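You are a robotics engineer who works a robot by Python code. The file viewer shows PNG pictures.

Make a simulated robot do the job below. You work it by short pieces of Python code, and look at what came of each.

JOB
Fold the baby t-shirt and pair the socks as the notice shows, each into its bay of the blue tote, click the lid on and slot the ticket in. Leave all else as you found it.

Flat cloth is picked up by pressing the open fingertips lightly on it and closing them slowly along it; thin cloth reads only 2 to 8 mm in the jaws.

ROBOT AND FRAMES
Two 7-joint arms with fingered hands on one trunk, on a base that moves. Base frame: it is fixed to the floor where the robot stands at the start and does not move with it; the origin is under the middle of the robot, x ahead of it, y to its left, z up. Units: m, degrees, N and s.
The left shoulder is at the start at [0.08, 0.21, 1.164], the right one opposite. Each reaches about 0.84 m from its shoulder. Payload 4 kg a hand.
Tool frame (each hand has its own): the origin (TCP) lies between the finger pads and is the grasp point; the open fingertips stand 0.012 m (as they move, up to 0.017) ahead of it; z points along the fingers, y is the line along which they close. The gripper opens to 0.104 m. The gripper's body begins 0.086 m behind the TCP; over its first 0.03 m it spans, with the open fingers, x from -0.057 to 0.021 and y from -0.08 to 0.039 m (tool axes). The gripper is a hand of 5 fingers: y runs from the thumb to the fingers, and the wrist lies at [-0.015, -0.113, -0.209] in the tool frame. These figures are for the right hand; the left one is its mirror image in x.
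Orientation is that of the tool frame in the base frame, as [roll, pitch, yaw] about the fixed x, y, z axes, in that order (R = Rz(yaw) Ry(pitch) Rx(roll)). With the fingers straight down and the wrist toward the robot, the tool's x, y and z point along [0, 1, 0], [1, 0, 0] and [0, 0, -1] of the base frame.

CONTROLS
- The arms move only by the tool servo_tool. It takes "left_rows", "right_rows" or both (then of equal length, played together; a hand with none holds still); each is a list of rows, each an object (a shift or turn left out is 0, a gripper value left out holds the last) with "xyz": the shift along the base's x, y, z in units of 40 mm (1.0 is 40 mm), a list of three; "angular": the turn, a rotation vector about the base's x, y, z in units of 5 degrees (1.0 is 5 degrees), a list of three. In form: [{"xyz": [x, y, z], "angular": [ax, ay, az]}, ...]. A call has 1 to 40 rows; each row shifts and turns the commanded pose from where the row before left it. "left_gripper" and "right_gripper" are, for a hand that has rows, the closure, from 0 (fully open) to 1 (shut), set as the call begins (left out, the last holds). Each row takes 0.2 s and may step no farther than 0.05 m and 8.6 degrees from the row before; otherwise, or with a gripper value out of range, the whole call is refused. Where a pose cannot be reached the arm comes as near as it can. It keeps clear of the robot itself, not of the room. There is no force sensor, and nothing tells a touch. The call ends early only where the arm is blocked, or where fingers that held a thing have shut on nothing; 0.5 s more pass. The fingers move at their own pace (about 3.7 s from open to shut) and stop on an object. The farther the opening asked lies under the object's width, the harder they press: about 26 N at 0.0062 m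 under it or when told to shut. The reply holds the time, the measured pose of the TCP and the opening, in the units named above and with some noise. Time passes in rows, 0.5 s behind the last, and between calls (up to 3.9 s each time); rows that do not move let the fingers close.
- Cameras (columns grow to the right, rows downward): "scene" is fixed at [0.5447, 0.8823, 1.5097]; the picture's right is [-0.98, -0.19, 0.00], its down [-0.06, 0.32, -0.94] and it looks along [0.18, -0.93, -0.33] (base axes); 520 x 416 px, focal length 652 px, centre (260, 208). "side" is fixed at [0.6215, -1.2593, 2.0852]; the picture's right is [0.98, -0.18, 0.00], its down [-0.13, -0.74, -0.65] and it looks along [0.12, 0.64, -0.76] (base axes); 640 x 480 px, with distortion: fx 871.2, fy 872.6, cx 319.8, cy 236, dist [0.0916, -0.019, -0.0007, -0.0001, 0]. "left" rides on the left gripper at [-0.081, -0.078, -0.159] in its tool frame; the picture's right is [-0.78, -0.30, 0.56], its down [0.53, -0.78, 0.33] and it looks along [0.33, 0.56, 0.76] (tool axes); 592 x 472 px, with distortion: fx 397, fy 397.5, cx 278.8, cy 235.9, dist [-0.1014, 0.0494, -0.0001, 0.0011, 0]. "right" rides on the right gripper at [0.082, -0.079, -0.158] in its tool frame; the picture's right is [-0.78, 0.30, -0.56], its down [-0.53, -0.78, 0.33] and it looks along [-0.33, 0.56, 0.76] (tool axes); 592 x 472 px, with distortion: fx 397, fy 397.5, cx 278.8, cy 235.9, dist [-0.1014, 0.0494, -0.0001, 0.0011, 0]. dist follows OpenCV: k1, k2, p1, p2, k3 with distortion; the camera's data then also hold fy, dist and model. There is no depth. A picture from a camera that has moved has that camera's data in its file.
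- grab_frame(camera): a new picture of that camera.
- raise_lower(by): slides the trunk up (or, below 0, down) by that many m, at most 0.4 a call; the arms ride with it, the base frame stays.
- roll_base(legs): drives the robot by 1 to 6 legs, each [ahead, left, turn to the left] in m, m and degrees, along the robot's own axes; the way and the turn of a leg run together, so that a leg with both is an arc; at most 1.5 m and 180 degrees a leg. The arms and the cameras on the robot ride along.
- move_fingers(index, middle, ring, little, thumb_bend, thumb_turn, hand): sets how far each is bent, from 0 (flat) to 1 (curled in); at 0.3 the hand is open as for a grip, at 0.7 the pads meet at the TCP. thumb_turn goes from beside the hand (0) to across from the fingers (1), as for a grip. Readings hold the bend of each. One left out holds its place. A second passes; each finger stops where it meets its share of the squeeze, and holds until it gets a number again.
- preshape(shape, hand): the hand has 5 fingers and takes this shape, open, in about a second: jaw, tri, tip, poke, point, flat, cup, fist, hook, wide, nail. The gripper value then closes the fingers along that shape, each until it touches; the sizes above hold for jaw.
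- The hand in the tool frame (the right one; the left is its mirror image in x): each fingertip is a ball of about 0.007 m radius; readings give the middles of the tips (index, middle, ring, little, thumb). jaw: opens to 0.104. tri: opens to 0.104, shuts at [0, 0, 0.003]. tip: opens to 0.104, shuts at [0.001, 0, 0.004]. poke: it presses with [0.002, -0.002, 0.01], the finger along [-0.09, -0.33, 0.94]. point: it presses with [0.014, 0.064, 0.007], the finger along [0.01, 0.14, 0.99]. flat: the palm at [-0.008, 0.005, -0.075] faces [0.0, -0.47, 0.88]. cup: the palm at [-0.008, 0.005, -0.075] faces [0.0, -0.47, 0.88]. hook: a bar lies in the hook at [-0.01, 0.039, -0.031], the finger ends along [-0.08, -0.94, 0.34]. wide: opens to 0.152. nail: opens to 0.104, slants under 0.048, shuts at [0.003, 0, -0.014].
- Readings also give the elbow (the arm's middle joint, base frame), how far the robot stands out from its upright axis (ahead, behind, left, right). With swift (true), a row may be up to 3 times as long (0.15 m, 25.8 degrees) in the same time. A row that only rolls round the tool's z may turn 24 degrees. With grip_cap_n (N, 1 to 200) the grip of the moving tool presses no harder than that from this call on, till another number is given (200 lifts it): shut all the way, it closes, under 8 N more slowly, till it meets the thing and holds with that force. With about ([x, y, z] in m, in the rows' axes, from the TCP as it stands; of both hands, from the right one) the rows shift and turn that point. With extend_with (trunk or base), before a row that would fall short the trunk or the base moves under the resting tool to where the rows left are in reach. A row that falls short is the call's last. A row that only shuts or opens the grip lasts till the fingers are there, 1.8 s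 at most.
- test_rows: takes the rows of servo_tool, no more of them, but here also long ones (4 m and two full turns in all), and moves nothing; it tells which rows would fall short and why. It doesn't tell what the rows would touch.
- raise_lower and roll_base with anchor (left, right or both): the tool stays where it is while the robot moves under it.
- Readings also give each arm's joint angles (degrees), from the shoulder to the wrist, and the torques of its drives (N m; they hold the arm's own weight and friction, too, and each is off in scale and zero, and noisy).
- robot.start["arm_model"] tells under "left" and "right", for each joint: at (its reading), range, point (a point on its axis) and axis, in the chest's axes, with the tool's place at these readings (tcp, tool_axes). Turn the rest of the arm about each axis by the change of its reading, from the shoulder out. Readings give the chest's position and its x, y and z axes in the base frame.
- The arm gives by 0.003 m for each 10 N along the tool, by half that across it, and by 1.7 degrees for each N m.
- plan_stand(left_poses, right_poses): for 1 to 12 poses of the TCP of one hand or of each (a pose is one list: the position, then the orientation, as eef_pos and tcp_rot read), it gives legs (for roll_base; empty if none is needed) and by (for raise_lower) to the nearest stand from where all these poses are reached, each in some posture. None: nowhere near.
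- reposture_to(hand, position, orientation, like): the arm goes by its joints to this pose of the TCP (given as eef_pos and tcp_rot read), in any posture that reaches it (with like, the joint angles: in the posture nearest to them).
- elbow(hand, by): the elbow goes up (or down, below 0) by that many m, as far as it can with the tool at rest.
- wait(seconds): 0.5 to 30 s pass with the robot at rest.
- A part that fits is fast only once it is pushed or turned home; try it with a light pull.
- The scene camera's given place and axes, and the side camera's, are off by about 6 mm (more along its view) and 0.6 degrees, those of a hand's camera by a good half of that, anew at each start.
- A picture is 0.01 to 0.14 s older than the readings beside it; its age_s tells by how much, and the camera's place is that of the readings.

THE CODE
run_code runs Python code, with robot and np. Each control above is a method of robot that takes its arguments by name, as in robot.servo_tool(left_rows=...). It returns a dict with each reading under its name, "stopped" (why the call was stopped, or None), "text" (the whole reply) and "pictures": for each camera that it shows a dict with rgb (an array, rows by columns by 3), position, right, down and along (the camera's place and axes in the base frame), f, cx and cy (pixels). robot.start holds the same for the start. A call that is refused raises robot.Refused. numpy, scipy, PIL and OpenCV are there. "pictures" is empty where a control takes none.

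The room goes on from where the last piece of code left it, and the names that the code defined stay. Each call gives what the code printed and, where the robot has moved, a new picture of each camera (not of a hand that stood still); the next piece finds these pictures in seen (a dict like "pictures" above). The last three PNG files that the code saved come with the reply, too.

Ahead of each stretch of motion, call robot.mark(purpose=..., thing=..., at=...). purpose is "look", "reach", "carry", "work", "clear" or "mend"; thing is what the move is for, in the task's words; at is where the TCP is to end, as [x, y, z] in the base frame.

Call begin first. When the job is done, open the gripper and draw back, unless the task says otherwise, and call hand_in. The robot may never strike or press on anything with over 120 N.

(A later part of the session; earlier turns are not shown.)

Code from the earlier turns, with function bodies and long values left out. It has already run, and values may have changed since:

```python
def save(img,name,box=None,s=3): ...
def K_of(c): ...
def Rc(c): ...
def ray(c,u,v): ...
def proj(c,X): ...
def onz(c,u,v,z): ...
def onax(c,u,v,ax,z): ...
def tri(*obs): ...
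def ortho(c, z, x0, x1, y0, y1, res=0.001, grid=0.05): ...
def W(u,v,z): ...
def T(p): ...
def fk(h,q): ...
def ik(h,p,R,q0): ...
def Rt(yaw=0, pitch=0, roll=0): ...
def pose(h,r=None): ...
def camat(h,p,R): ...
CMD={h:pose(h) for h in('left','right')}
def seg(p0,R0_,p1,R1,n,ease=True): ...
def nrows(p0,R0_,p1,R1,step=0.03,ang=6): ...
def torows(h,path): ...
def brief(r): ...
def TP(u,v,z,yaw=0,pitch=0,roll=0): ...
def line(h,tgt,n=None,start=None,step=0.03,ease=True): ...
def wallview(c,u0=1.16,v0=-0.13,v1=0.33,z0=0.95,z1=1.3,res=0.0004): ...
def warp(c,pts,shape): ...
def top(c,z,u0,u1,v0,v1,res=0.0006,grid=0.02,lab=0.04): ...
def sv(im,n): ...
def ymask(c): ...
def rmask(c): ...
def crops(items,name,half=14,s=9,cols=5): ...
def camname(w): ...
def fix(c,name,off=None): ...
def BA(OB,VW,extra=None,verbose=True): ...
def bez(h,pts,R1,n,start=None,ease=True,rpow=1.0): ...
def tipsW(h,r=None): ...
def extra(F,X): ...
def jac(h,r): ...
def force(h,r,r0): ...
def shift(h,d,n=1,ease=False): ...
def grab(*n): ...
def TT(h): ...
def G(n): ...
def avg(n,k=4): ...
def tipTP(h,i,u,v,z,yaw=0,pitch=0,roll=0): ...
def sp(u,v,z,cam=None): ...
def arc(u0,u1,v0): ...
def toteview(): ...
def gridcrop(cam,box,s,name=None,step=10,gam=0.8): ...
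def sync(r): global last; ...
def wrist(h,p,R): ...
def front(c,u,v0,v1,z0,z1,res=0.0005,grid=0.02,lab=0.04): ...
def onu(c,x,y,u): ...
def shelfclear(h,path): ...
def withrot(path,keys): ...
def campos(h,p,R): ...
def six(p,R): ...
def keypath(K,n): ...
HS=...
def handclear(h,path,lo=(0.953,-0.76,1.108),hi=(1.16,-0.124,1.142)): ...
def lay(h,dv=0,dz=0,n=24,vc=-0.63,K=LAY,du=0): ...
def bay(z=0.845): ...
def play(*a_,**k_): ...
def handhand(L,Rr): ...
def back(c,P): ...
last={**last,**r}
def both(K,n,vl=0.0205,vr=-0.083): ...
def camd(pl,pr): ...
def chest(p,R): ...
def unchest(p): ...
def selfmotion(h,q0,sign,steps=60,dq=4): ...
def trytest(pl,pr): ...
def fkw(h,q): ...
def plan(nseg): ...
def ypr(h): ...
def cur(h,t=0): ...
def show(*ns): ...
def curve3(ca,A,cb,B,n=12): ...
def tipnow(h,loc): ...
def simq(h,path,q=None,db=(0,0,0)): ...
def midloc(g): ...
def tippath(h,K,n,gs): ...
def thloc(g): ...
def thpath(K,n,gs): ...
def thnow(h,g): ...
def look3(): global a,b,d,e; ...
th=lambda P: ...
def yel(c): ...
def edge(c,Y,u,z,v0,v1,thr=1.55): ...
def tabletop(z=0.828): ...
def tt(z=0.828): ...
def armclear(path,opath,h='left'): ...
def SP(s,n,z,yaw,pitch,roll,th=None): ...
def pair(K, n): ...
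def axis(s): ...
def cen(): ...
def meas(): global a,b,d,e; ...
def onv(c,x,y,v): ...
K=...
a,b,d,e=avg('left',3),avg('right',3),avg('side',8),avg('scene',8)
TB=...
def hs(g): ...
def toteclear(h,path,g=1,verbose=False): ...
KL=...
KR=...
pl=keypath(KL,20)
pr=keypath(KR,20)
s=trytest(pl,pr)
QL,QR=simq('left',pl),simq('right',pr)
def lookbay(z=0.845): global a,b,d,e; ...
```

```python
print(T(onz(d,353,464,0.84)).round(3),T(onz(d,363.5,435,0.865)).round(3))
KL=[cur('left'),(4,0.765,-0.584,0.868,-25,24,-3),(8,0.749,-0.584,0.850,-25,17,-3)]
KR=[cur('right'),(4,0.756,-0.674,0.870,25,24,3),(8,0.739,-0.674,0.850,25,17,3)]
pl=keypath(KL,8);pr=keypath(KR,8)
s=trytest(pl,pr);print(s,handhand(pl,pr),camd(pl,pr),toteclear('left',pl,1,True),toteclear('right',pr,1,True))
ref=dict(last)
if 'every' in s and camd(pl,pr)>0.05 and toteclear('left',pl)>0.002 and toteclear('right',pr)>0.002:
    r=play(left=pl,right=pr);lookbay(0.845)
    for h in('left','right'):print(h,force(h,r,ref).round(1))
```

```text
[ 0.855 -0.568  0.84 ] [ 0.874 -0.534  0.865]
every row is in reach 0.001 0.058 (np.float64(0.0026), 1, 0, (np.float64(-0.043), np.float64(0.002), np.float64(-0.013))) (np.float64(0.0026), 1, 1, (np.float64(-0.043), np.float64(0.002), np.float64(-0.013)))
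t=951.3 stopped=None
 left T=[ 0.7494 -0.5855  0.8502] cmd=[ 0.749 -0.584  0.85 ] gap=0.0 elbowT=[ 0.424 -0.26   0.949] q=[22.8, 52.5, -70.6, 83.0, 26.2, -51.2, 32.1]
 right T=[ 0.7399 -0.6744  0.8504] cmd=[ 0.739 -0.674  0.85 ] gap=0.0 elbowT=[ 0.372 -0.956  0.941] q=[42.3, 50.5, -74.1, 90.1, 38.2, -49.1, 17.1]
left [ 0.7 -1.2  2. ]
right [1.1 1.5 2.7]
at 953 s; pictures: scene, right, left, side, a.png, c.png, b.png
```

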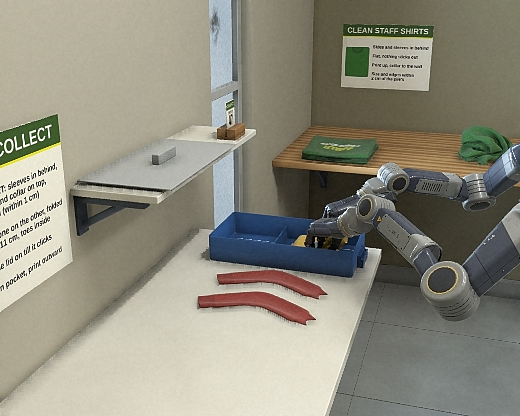

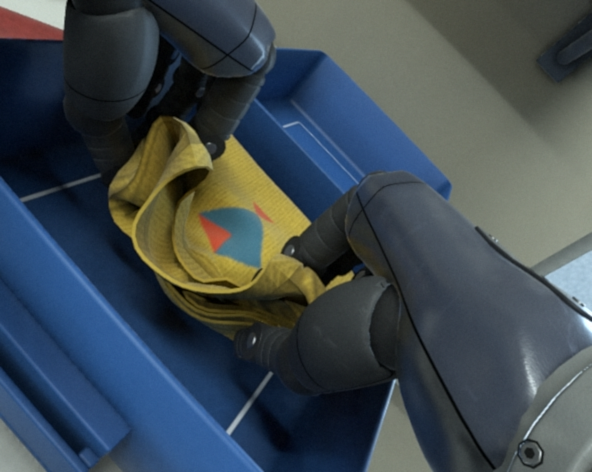

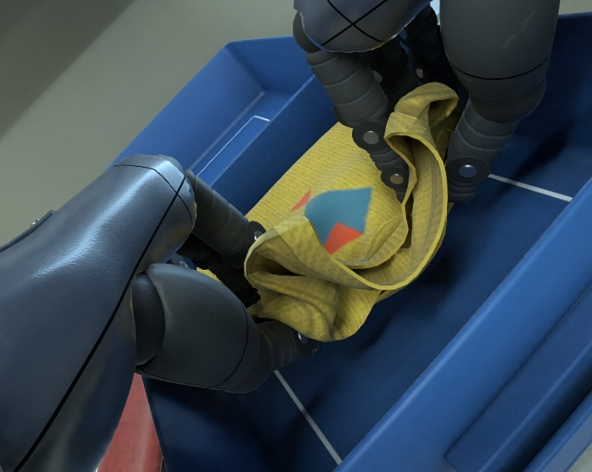

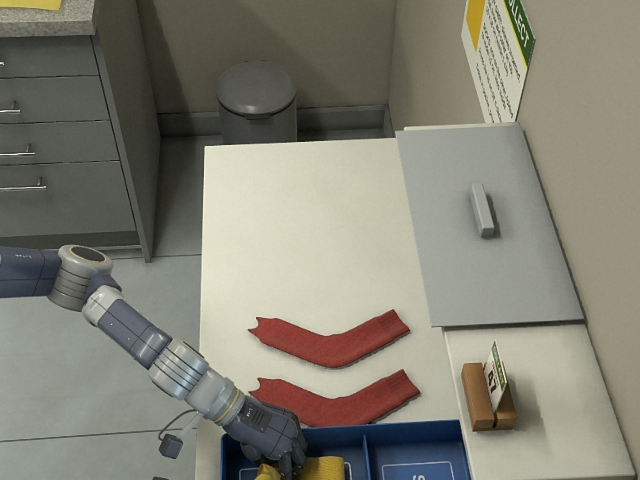

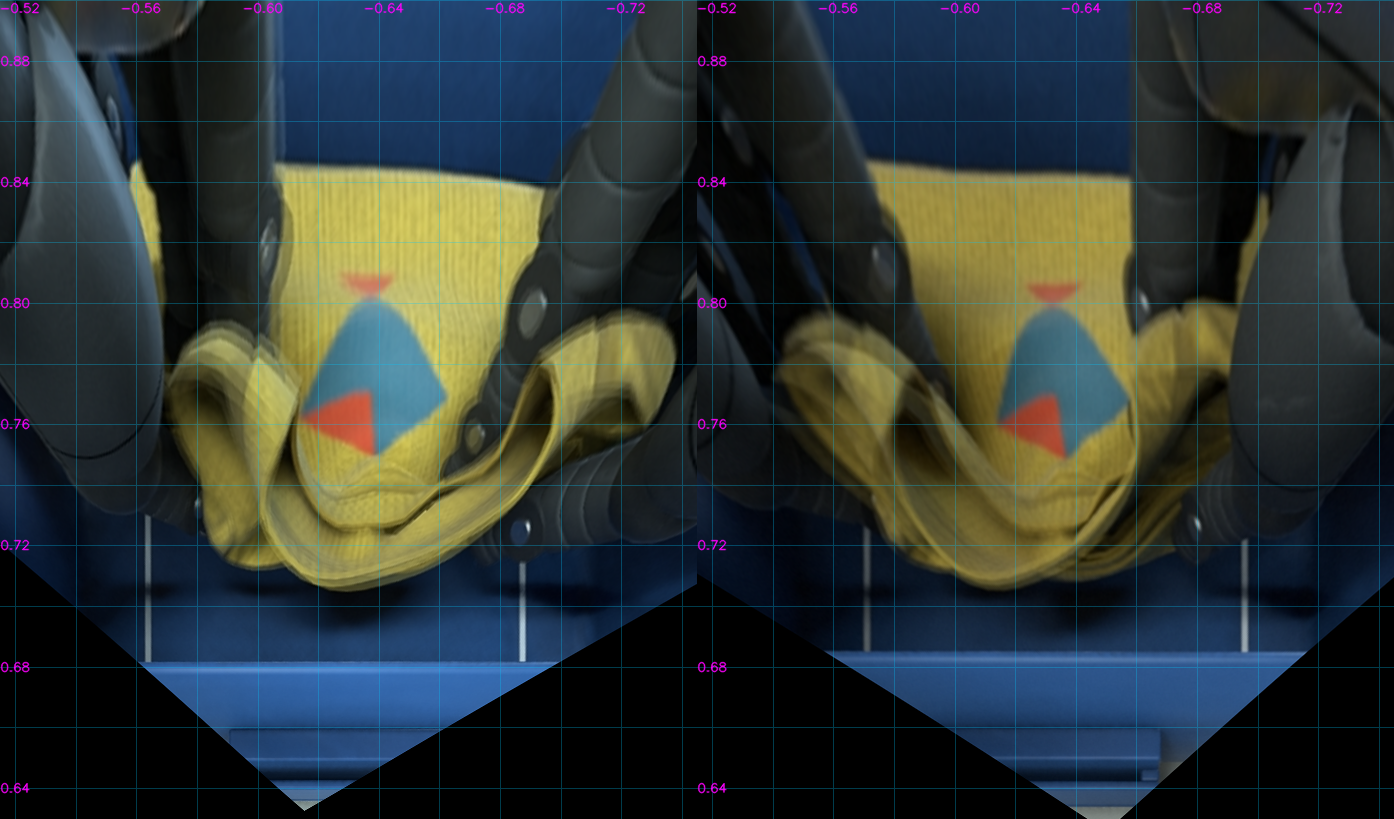

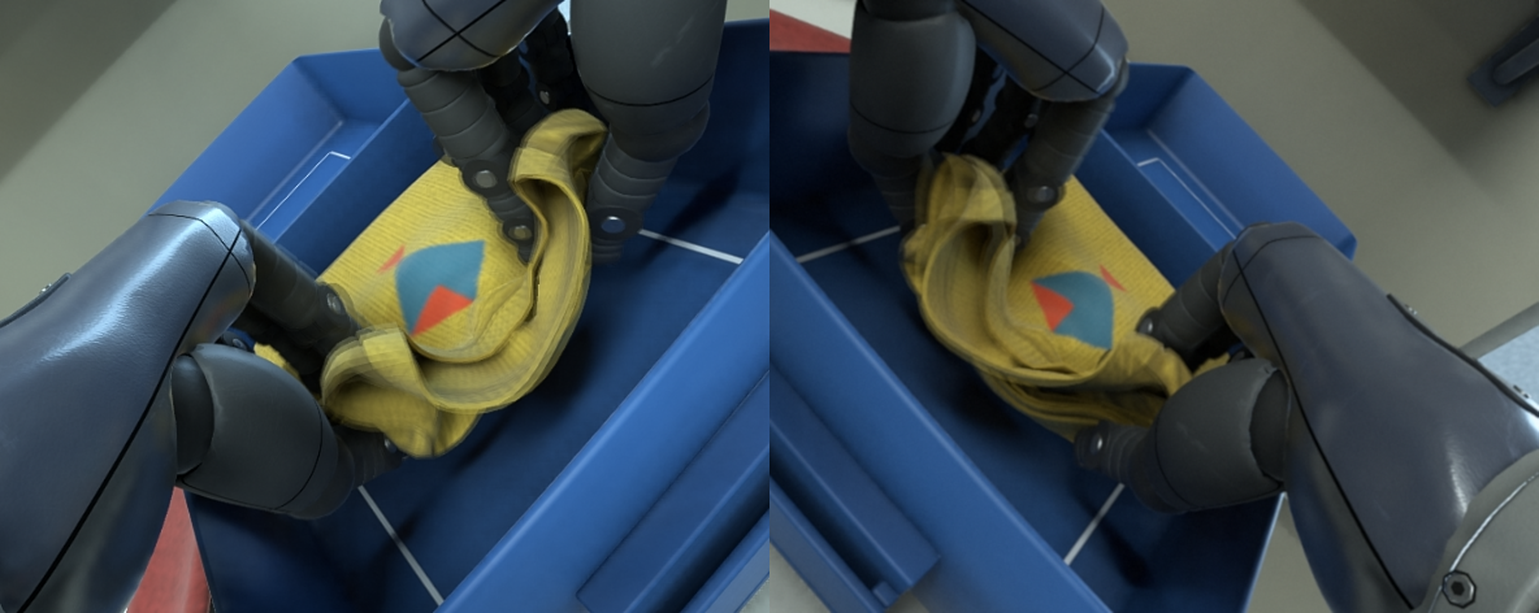

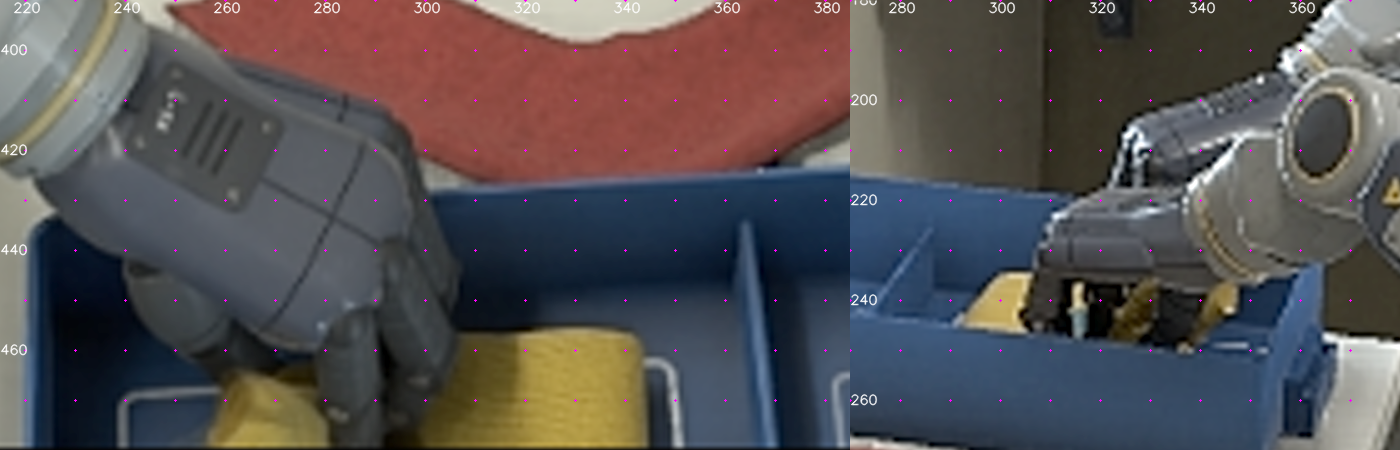

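```python
import inspect
for h in ('left','right'):
    print(h, np.round(T(CMD[h][0]),4), np.round(ypr(h),1) if True else '')
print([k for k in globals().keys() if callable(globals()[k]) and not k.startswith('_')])
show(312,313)
```

```text
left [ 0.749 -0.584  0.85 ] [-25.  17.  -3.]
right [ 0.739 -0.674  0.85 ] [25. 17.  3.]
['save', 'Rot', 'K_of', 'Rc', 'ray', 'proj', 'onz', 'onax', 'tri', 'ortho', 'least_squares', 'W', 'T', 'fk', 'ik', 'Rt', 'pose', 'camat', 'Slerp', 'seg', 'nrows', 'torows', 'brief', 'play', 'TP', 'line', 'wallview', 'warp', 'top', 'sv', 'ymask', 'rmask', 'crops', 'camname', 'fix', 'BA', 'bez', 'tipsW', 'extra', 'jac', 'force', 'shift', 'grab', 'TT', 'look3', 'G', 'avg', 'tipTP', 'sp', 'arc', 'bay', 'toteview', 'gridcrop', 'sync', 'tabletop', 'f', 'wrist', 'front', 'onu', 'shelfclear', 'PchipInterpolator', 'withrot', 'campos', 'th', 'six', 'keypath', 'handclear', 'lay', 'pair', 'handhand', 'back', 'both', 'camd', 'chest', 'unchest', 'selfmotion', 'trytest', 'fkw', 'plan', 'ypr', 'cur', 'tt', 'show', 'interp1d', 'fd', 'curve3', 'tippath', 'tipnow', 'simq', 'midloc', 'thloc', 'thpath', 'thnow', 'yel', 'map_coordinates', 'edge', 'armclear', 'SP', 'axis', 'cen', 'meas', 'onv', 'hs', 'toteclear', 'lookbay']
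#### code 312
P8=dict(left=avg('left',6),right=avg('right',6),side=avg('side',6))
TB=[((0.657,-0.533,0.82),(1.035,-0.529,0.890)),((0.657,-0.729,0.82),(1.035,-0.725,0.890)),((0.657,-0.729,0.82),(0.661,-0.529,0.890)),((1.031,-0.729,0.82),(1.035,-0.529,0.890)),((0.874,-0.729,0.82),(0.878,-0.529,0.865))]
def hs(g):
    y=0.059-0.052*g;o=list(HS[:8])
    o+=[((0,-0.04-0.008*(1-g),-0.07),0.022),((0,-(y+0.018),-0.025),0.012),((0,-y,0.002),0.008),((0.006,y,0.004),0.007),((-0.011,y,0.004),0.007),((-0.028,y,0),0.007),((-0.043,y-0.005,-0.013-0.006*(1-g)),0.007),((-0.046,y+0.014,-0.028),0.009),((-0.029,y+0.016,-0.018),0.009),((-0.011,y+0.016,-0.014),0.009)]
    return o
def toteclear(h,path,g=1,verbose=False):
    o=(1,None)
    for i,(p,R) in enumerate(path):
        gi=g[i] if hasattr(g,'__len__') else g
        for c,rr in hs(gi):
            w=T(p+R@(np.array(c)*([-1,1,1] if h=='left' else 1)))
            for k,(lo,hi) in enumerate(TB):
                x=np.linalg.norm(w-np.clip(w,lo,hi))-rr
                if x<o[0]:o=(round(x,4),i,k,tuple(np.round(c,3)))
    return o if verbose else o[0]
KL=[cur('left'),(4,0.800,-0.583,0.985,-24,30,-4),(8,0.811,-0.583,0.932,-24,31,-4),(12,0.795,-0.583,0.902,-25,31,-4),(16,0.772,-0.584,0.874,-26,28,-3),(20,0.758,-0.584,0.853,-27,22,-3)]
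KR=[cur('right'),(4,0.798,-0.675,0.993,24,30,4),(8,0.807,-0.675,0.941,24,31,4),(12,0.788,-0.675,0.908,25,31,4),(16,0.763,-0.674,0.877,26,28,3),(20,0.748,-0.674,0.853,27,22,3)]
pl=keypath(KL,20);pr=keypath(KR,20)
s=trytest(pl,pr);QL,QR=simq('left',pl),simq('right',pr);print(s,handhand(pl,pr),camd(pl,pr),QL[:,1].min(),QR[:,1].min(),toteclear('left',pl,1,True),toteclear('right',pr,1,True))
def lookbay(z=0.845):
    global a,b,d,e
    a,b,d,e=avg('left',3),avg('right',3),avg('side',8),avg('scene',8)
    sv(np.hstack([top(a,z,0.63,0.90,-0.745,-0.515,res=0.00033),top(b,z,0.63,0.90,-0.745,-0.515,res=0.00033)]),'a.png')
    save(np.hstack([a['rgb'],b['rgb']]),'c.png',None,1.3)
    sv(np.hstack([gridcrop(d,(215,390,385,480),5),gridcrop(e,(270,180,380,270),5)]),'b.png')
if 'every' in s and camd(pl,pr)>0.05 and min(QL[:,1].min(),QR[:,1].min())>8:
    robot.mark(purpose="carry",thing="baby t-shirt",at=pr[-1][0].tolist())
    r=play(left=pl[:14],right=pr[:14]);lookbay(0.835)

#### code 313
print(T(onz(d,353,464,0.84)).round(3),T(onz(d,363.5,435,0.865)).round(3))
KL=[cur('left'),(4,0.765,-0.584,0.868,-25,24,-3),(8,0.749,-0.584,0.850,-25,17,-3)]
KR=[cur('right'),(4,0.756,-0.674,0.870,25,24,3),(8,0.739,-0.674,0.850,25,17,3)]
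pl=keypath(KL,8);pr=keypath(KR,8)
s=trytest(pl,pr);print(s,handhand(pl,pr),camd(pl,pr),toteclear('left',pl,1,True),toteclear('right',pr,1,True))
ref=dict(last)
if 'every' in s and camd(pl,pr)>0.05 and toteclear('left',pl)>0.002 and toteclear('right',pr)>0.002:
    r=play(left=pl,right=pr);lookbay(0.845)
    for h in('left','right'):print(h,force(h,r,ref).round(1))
at 953 s; pictures: none, as the robot has not moved
```

```python
lookbay(0.845)
def src(name):
    import glob
    fn=globals()[name]
    print(name, fn.__code__.co_filename, fn.__code__.co_firstlineno)
for n_ in ['play','line','keypath','tippath','thpath','midloc','thloc','tipnow','thnow','force','top','gridcrop','cur','TP','handclear','camd','bez','pair','sync','meas','front','wrist','trytest','simq','tabletop','tt']:src(n_)
```

```text
play code122 2
line code8 43
keypath code105 1
tippath code225 5
thpath code227 4
midloc code225 4
thloc code227 3
tipnow code220 7
thnow code227 5
force code18 10
top code9 17
gridcrop code57 4
cur code186 5
TP code8 42
handclear code105 5
camd code178 6
bez code15 4
pair code279 5
sync code64 2
meas code296 7
front code76 3
wrist code75 3
trytest code182 2
simq code223 2
tabletop code250 5
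tt code251 10
at 953 s; pictures: a.png, c.png, b.png
```

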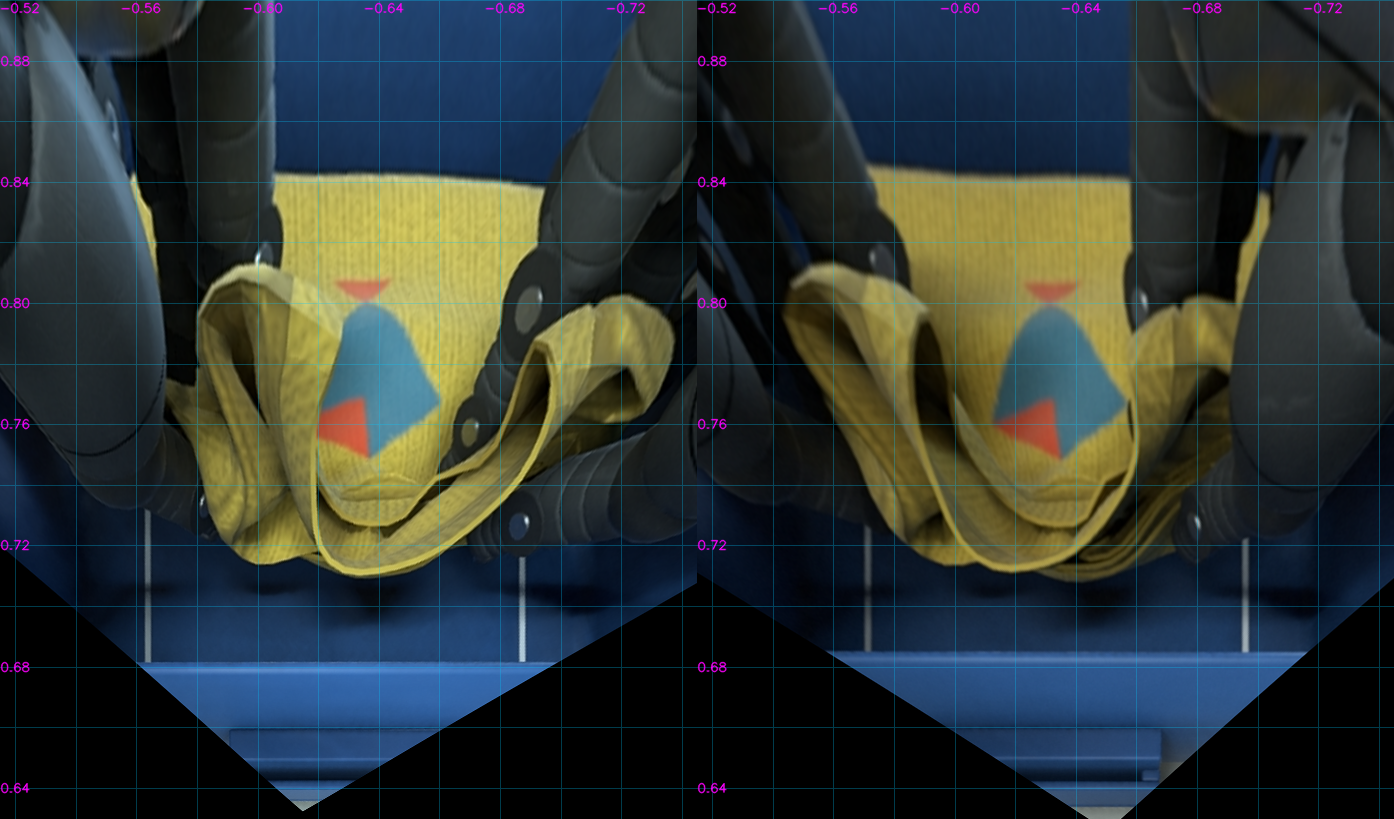

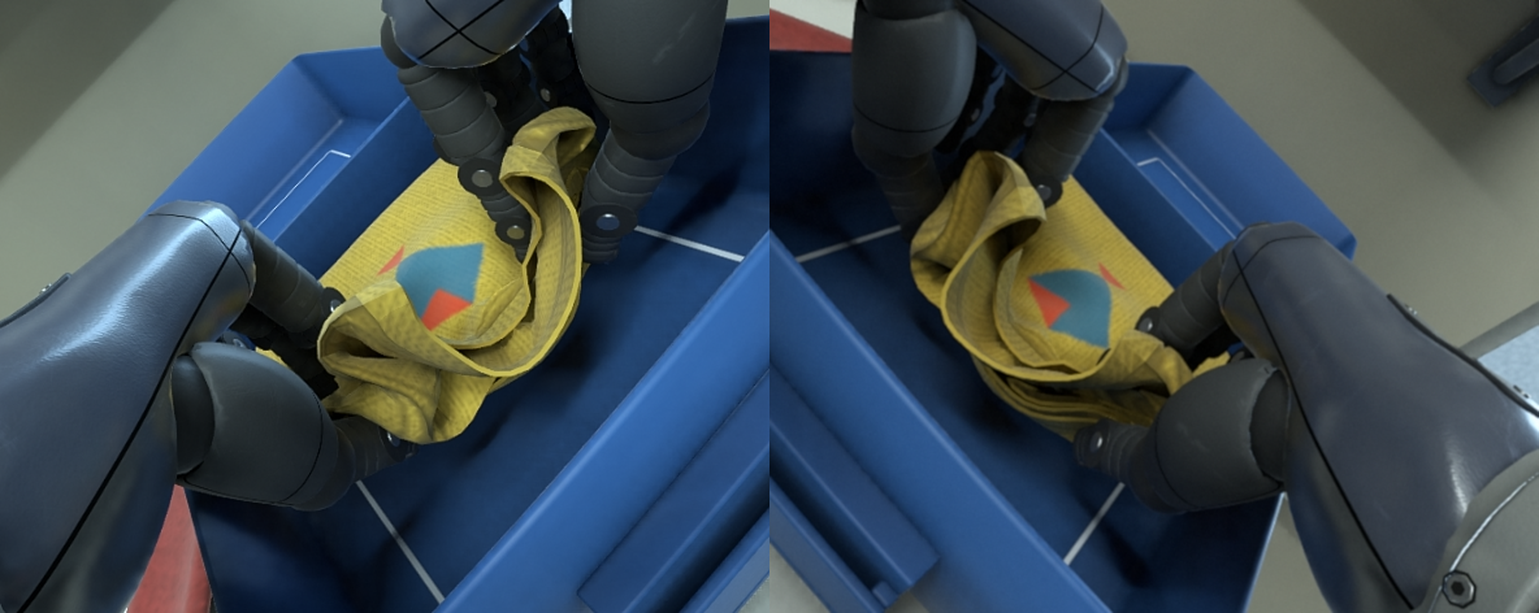

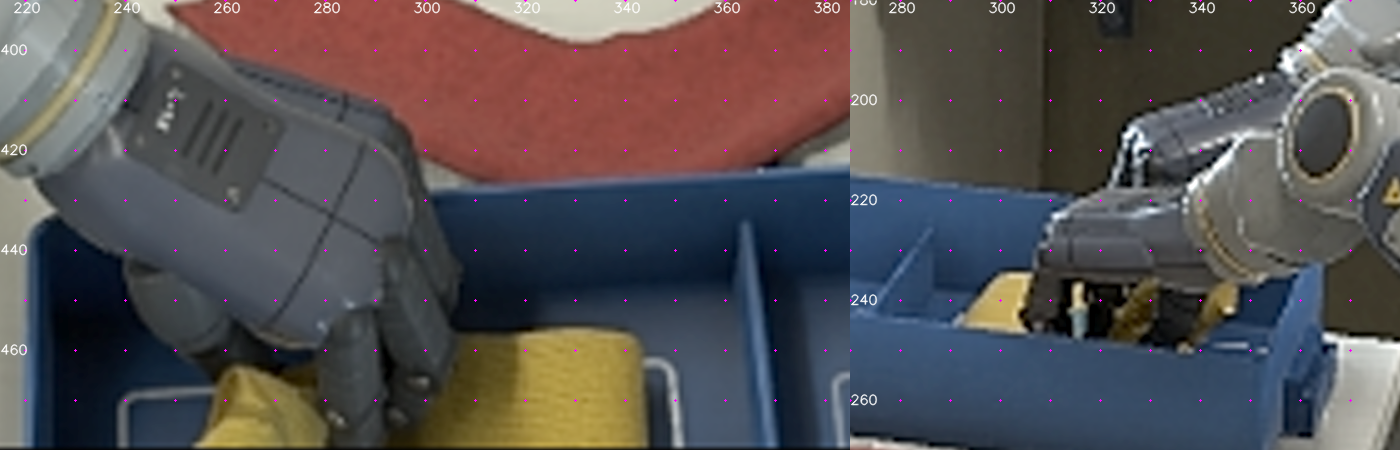

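```python
KL=[cur('left'),(2,0.752,-0.584,0.844,-25,14,-3),(7,0.766,-0.583,0.843,-25,9,-3)]
KR=[cur('right'),(2,0.743,-0.674,0.844,25,14,3),(7,0.761,-0.673,0.843,25,9,3)]
pl=keypath(KL,7);pr=keypath(KR,7)
s=trytest(pl,pr);print(s,handhand(pl,pr),camd(pl,pr),toteclear('left',pl,1,True),toteclear('right',pr,1,True),simq('left',pl)[-1].round(0),simq('right',pr)[-1].round(0))
ref=dict(last)
if 'every' in s and camd(pl,pr)>0.05 and toteclear('left',pl)>0.002 and toteclear('right',pr)>0.002:
    robot.mark(purpose="carry",thing="baby t-shirt",at=pr[-1][0].tolist())
    r=play(left=pl,right=pr);lookbay(0.845)
    for h in('left','right'):print(h,force(h,r,ref).round(1))
```

```text
every row is in reach -0.014 0.043 (np.float64(0.0023), 1, 0, (np.float64(-0.048), np.float64(0.035), np.float64(-0.045))) (np.float64(0.0023), 1, 1, (np.float64(-0.048), np.float64(0.035), np.float64(-0.045))) [ 18.  59. -68.  73.  37. -55.  27.   0.] [ 34.  58. -72.  80.  47. -54.  15.   0.]
at 953 s; pictures: scene, side
```

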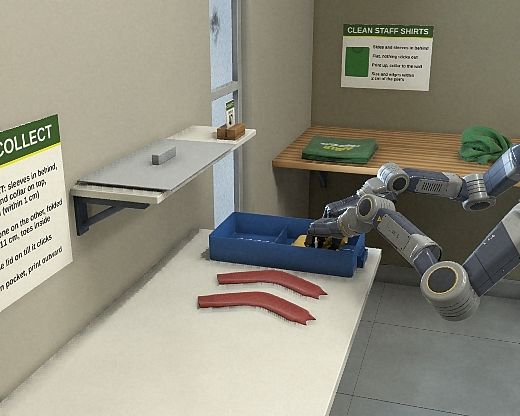

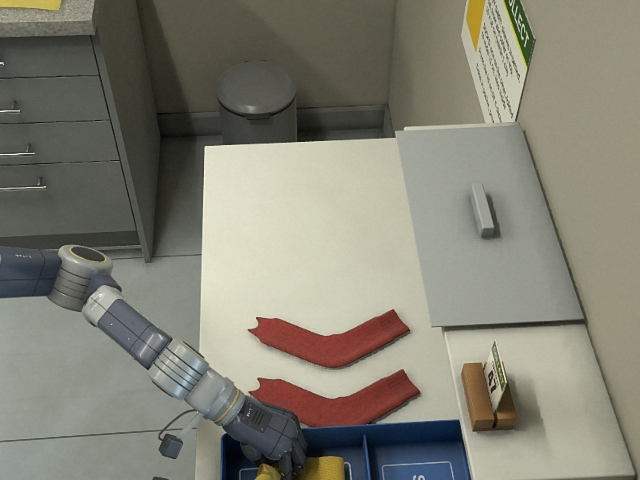

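```python
print(camd([CMD['left']],[CMD['right']]))
KL=[cur('left'),(2,0.752,-0.585,0.844,-26,16,-3),(7,0.766,-0.585,0.843,-27,13,-3)]
KR=[cur('right'),(2,0.743,-0.673,0.844,26,16,3),(7,0.759,-0.673,0.843,27,13,3)]
pl=keypath(KL,7);pr=keypath(KR,7)
s=trytest(pl,pr);print(s,handhand(pl,pr),camd(pl,pr),toteclear('left',pl,1,True),toteclear('right',pr,1,True))
ref=dict(last)
if 'every' in s and camd(pl,pr)>0.0495 and toteclear('left',pl)>0.002 and toteclear('right',pr)>0.002:
    robot.mark(purpose="carry",thing="baby t-shirt",at=pr[-1][0].tolist())
    r=play(left=pl,right=pr);lookbay(0.845)
    for h in('left','right'):print(h,force(h,r,ref).round(1))
```

```text
0.058
every row is in reach 0.001 0.058 (np.float64(0.0033), 0, 0, (np.float64(-0.048), np.float64(0.035), np.float64(-0.045))) (np.float64(0.0033), 0, 1, (np.float64(-0.048), np.float64(0.035), np.float64(-0.045)))
t=955.2 stopped=None
 left T=[ 0.764  -0.5881  0.8456] cmd=[ 0.766 -0.585  0.843] gap=0.0 elbowT=[ 0.443 -0.268  0.967] q=[19.5, 56.9, -69.4, 75.4, 35.5, -50.9, 26.0]
 right T=[ 0.758  -0.6734  0.8452] cmd=[ 0.759 -0.673  0.843] gap=0.0 elbowT=[ 0.398 -0.952  0.961] q=[37.5, 55.4, -72.4, 81.7, 46.9, -49.5, 11.8]
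left [-6.   1.3  3.4]
right [-5.  -0.6  1.9]
at 958 s; pictures: scene, right, left, side, a.png, c.png, b.png
```

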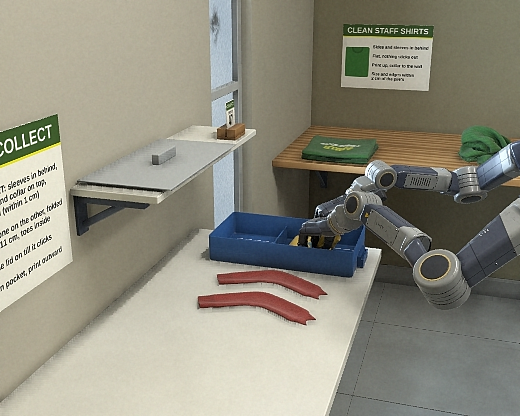

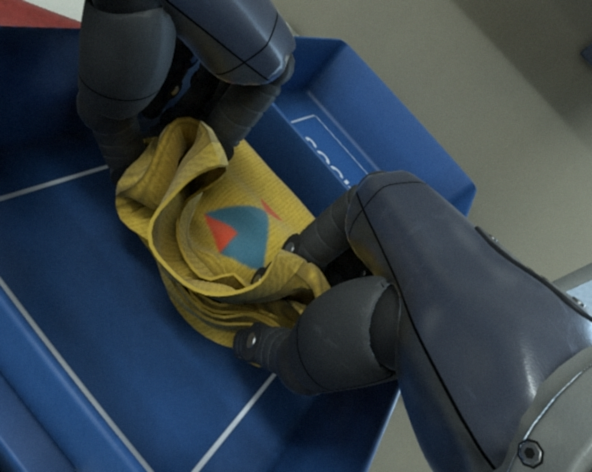

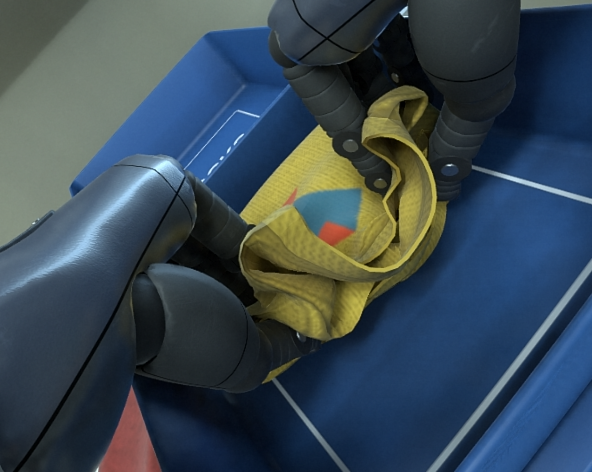

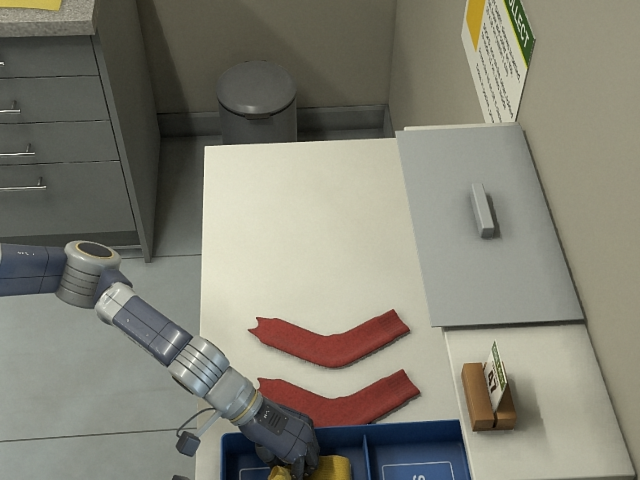

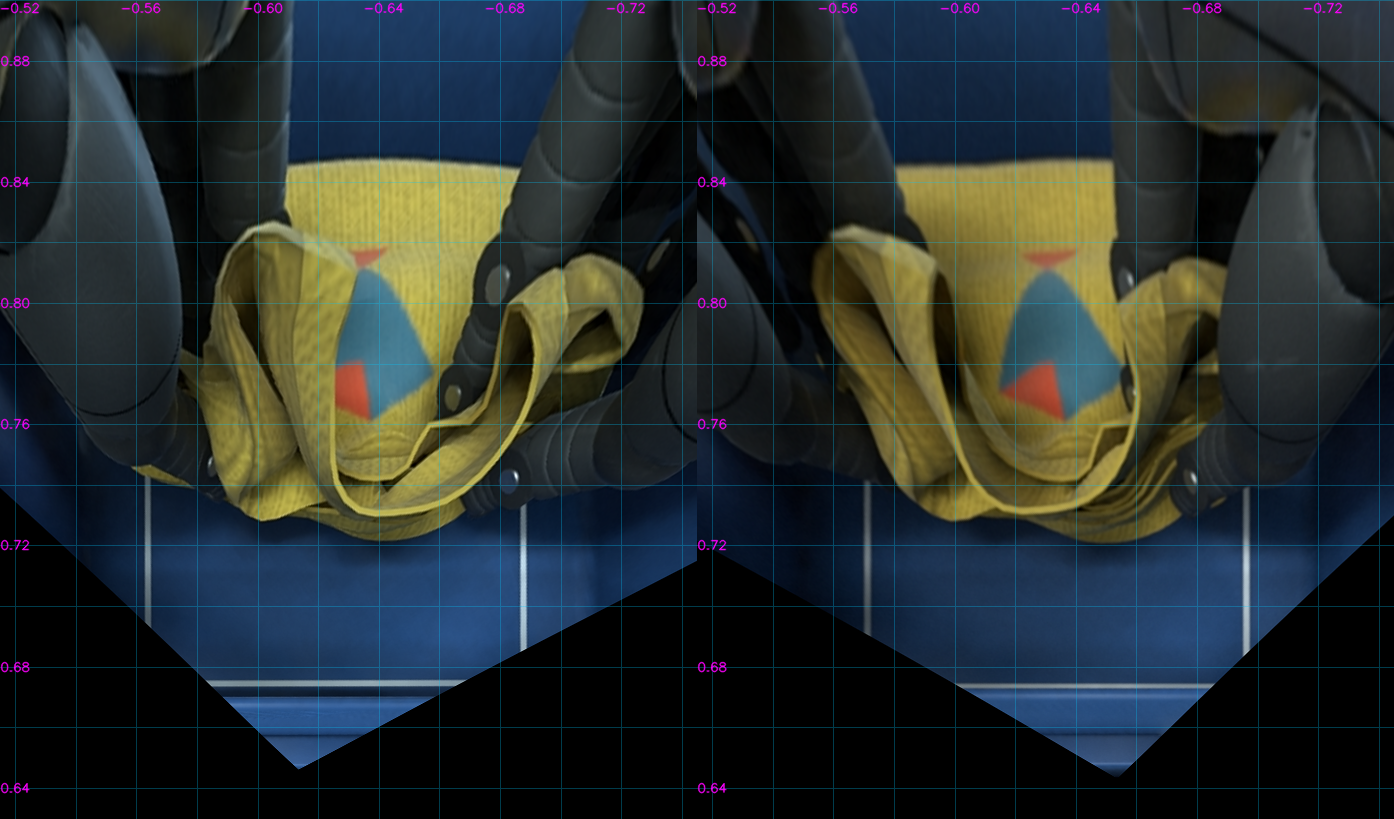

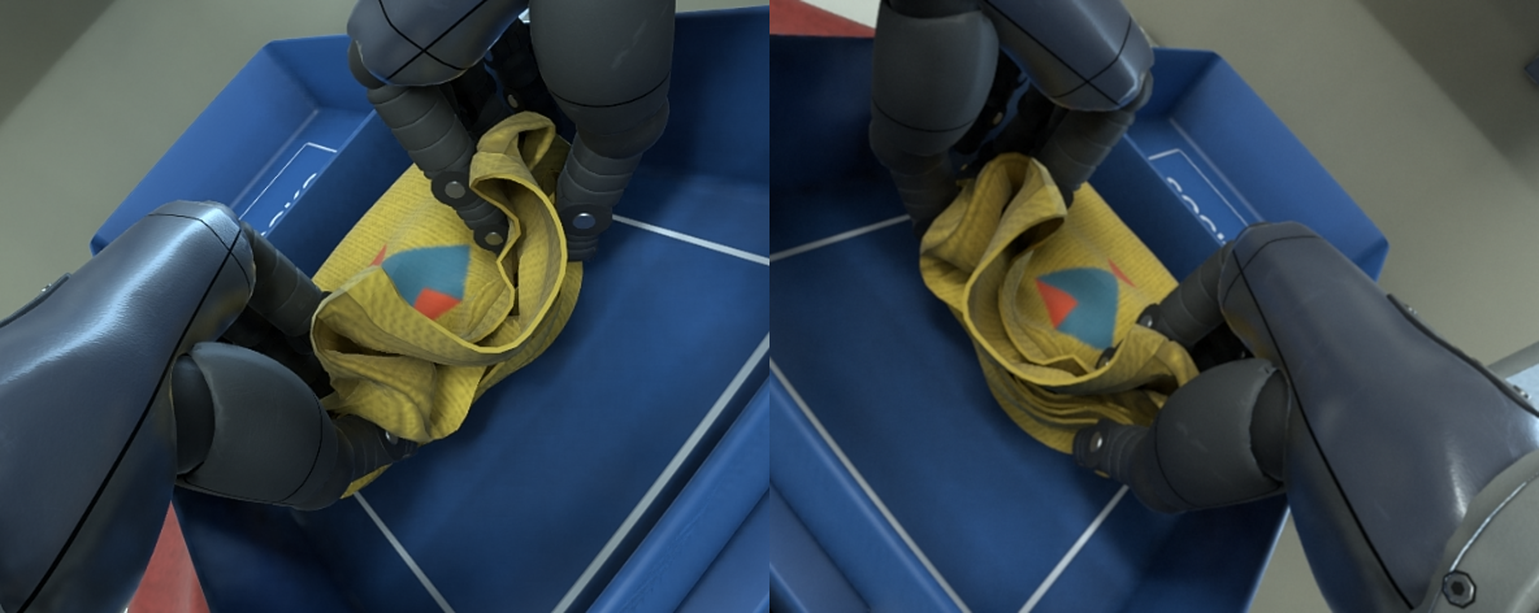

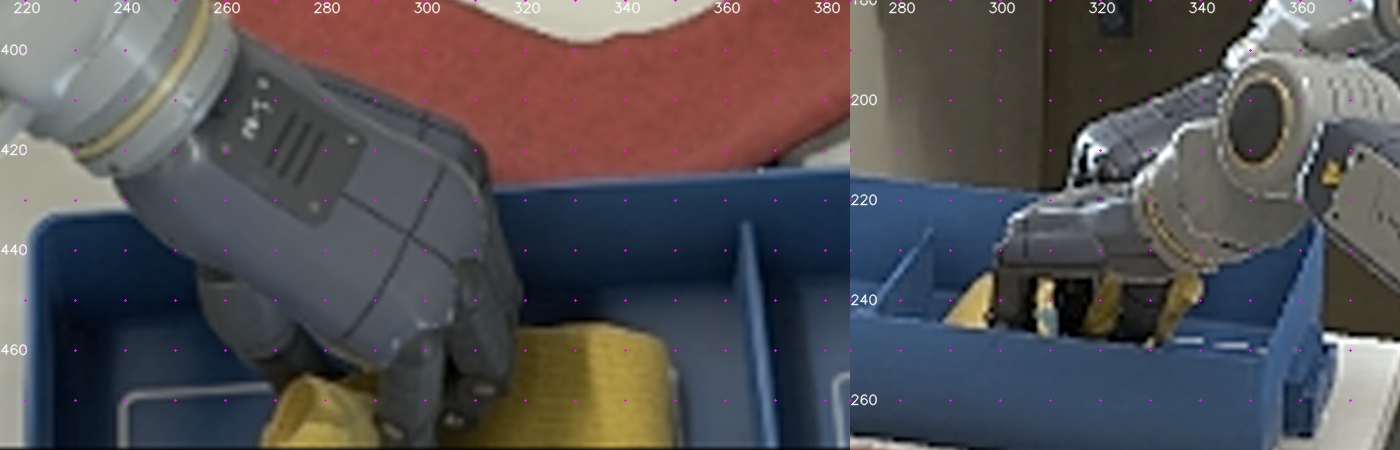

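```python
gs=np.maximum(0.45,1-0.054*np.arange(1,13))
KL=[cur('left'),(2,0.760,-0.585,0.849,-27,12,-3),(6,0.748,-0.584,0.853,-27,10,-3),(12,0.735,-0.580,0.860,-27,8,-3)]
KR=[cur('right'),(2,0.753,-0.673,0.849,27,12,3),(6,0.741,-0.674,0.853,27,10,3),(12,0.728,-0.678,0.860,27,8,3)]
pl=keypath(KL,12);pr=keypath(KR,12)
def hh2(pl,pr,gl,gr=None):
    gr=gl if gr is None else gr;o=1
    for i,((p,R),(q,S)) in enumerate(zip(pl,pr)):
        g1=gl[i] if hasattr(gl,'__len__') else gl;g2=gr[i] if hasattr(gr,'__len__') else gr
        def sp_(g):
            y=0.059-0.052*g
            return hs(g)+[((0.007,y+0.016,-0.014),0.009),((0.009,0.5*(y+0.016)+0.0175,-0.03),0.010)]
        A=[(p+R@(np.array(c)*[-1,1,1]),r_) for c,r_ in sp_(g1)];B=[(q+S@np.array(c),r_) for c,r_ in sp_(g2)]
        o=min(o,min(np.linalg.norm(x-y)-r1-r2 for x,r1 in A for y,r2 in B))
    return round(o,4)
s=trytest(pl,pr);print(s,handhand(pl,pr),hh2(pl,pr,gs),camd(pl,pr),toteclear('left',pl,gs,True),toteclear('right',pr,gs,True))
print([T(p+R@thloc(g)).round(3).tolist() for (p,R),g in zip(pr,gs)])
```

```text
every row is in reach -0.003 -0.0027 0.054 (np.float64(0.0058), 0, 0, (np.float64(-0.048), np.float64(0.035), np.float64(-0.045))) (np.float64(0.005), 11, 2, (np.float64(0.0), np.float64(-0.054), np.float64(-0.025)))
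[[0.747, -0.677, 0.842], [0.742, -0.678, 0.843], [0.736, -0.68, 0.844], [0.73, -0.681, 0.844], [0.725, -0.683, 0.844], [0.72, -0.684, 0.844], [0.715, -0.686, 0.845], [0.71, -0.688, 0.845], [0.705, -0.69, 0.846], [0.7, -0.692, 0.847], [0.698, -0.693, 0.849], [0.696, -0.694, 0.85]]
at 960 s; pictures: scene, side
```

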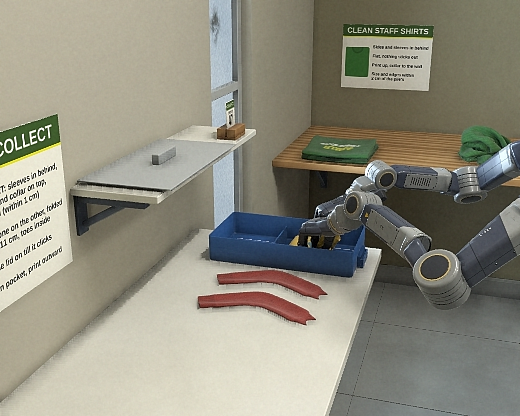

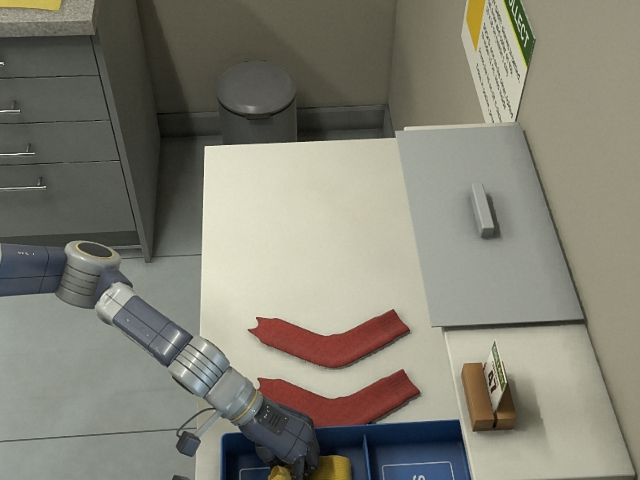

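```python
robot.mark(purpose="clear",thing="baby t-shirt",at=pr[-1][0].tolist())
r=play(left=pl,right=pr,lg=0.45,rg=0.45);lookbay(0.840)
```

```text
t=962.5 stopped=None
 left T=[ 0.7357 -0.5812  0.8592] cmd=[ 0.735 -0.58   0.86 ] gap=0.0564 elbowT=[ 0.446 -0.258  0.976] q=[21.3, 59.1, -70.2, 81.5, 38.4, -59.9, 28.1]
 right T=[ 0.7292 -0.6791  0.8593] cmd=[ 0.728 -0.678  0.86 ] gap=0.0575 elbowT=[ 0.399 -0.963  0.973] q=[39.5, 58.1, -73.1, 87.7, 48.8, -58.4, 15.0]
at 963 s; pictures: scene, right, left, side, a.png, c.png, b.png
```

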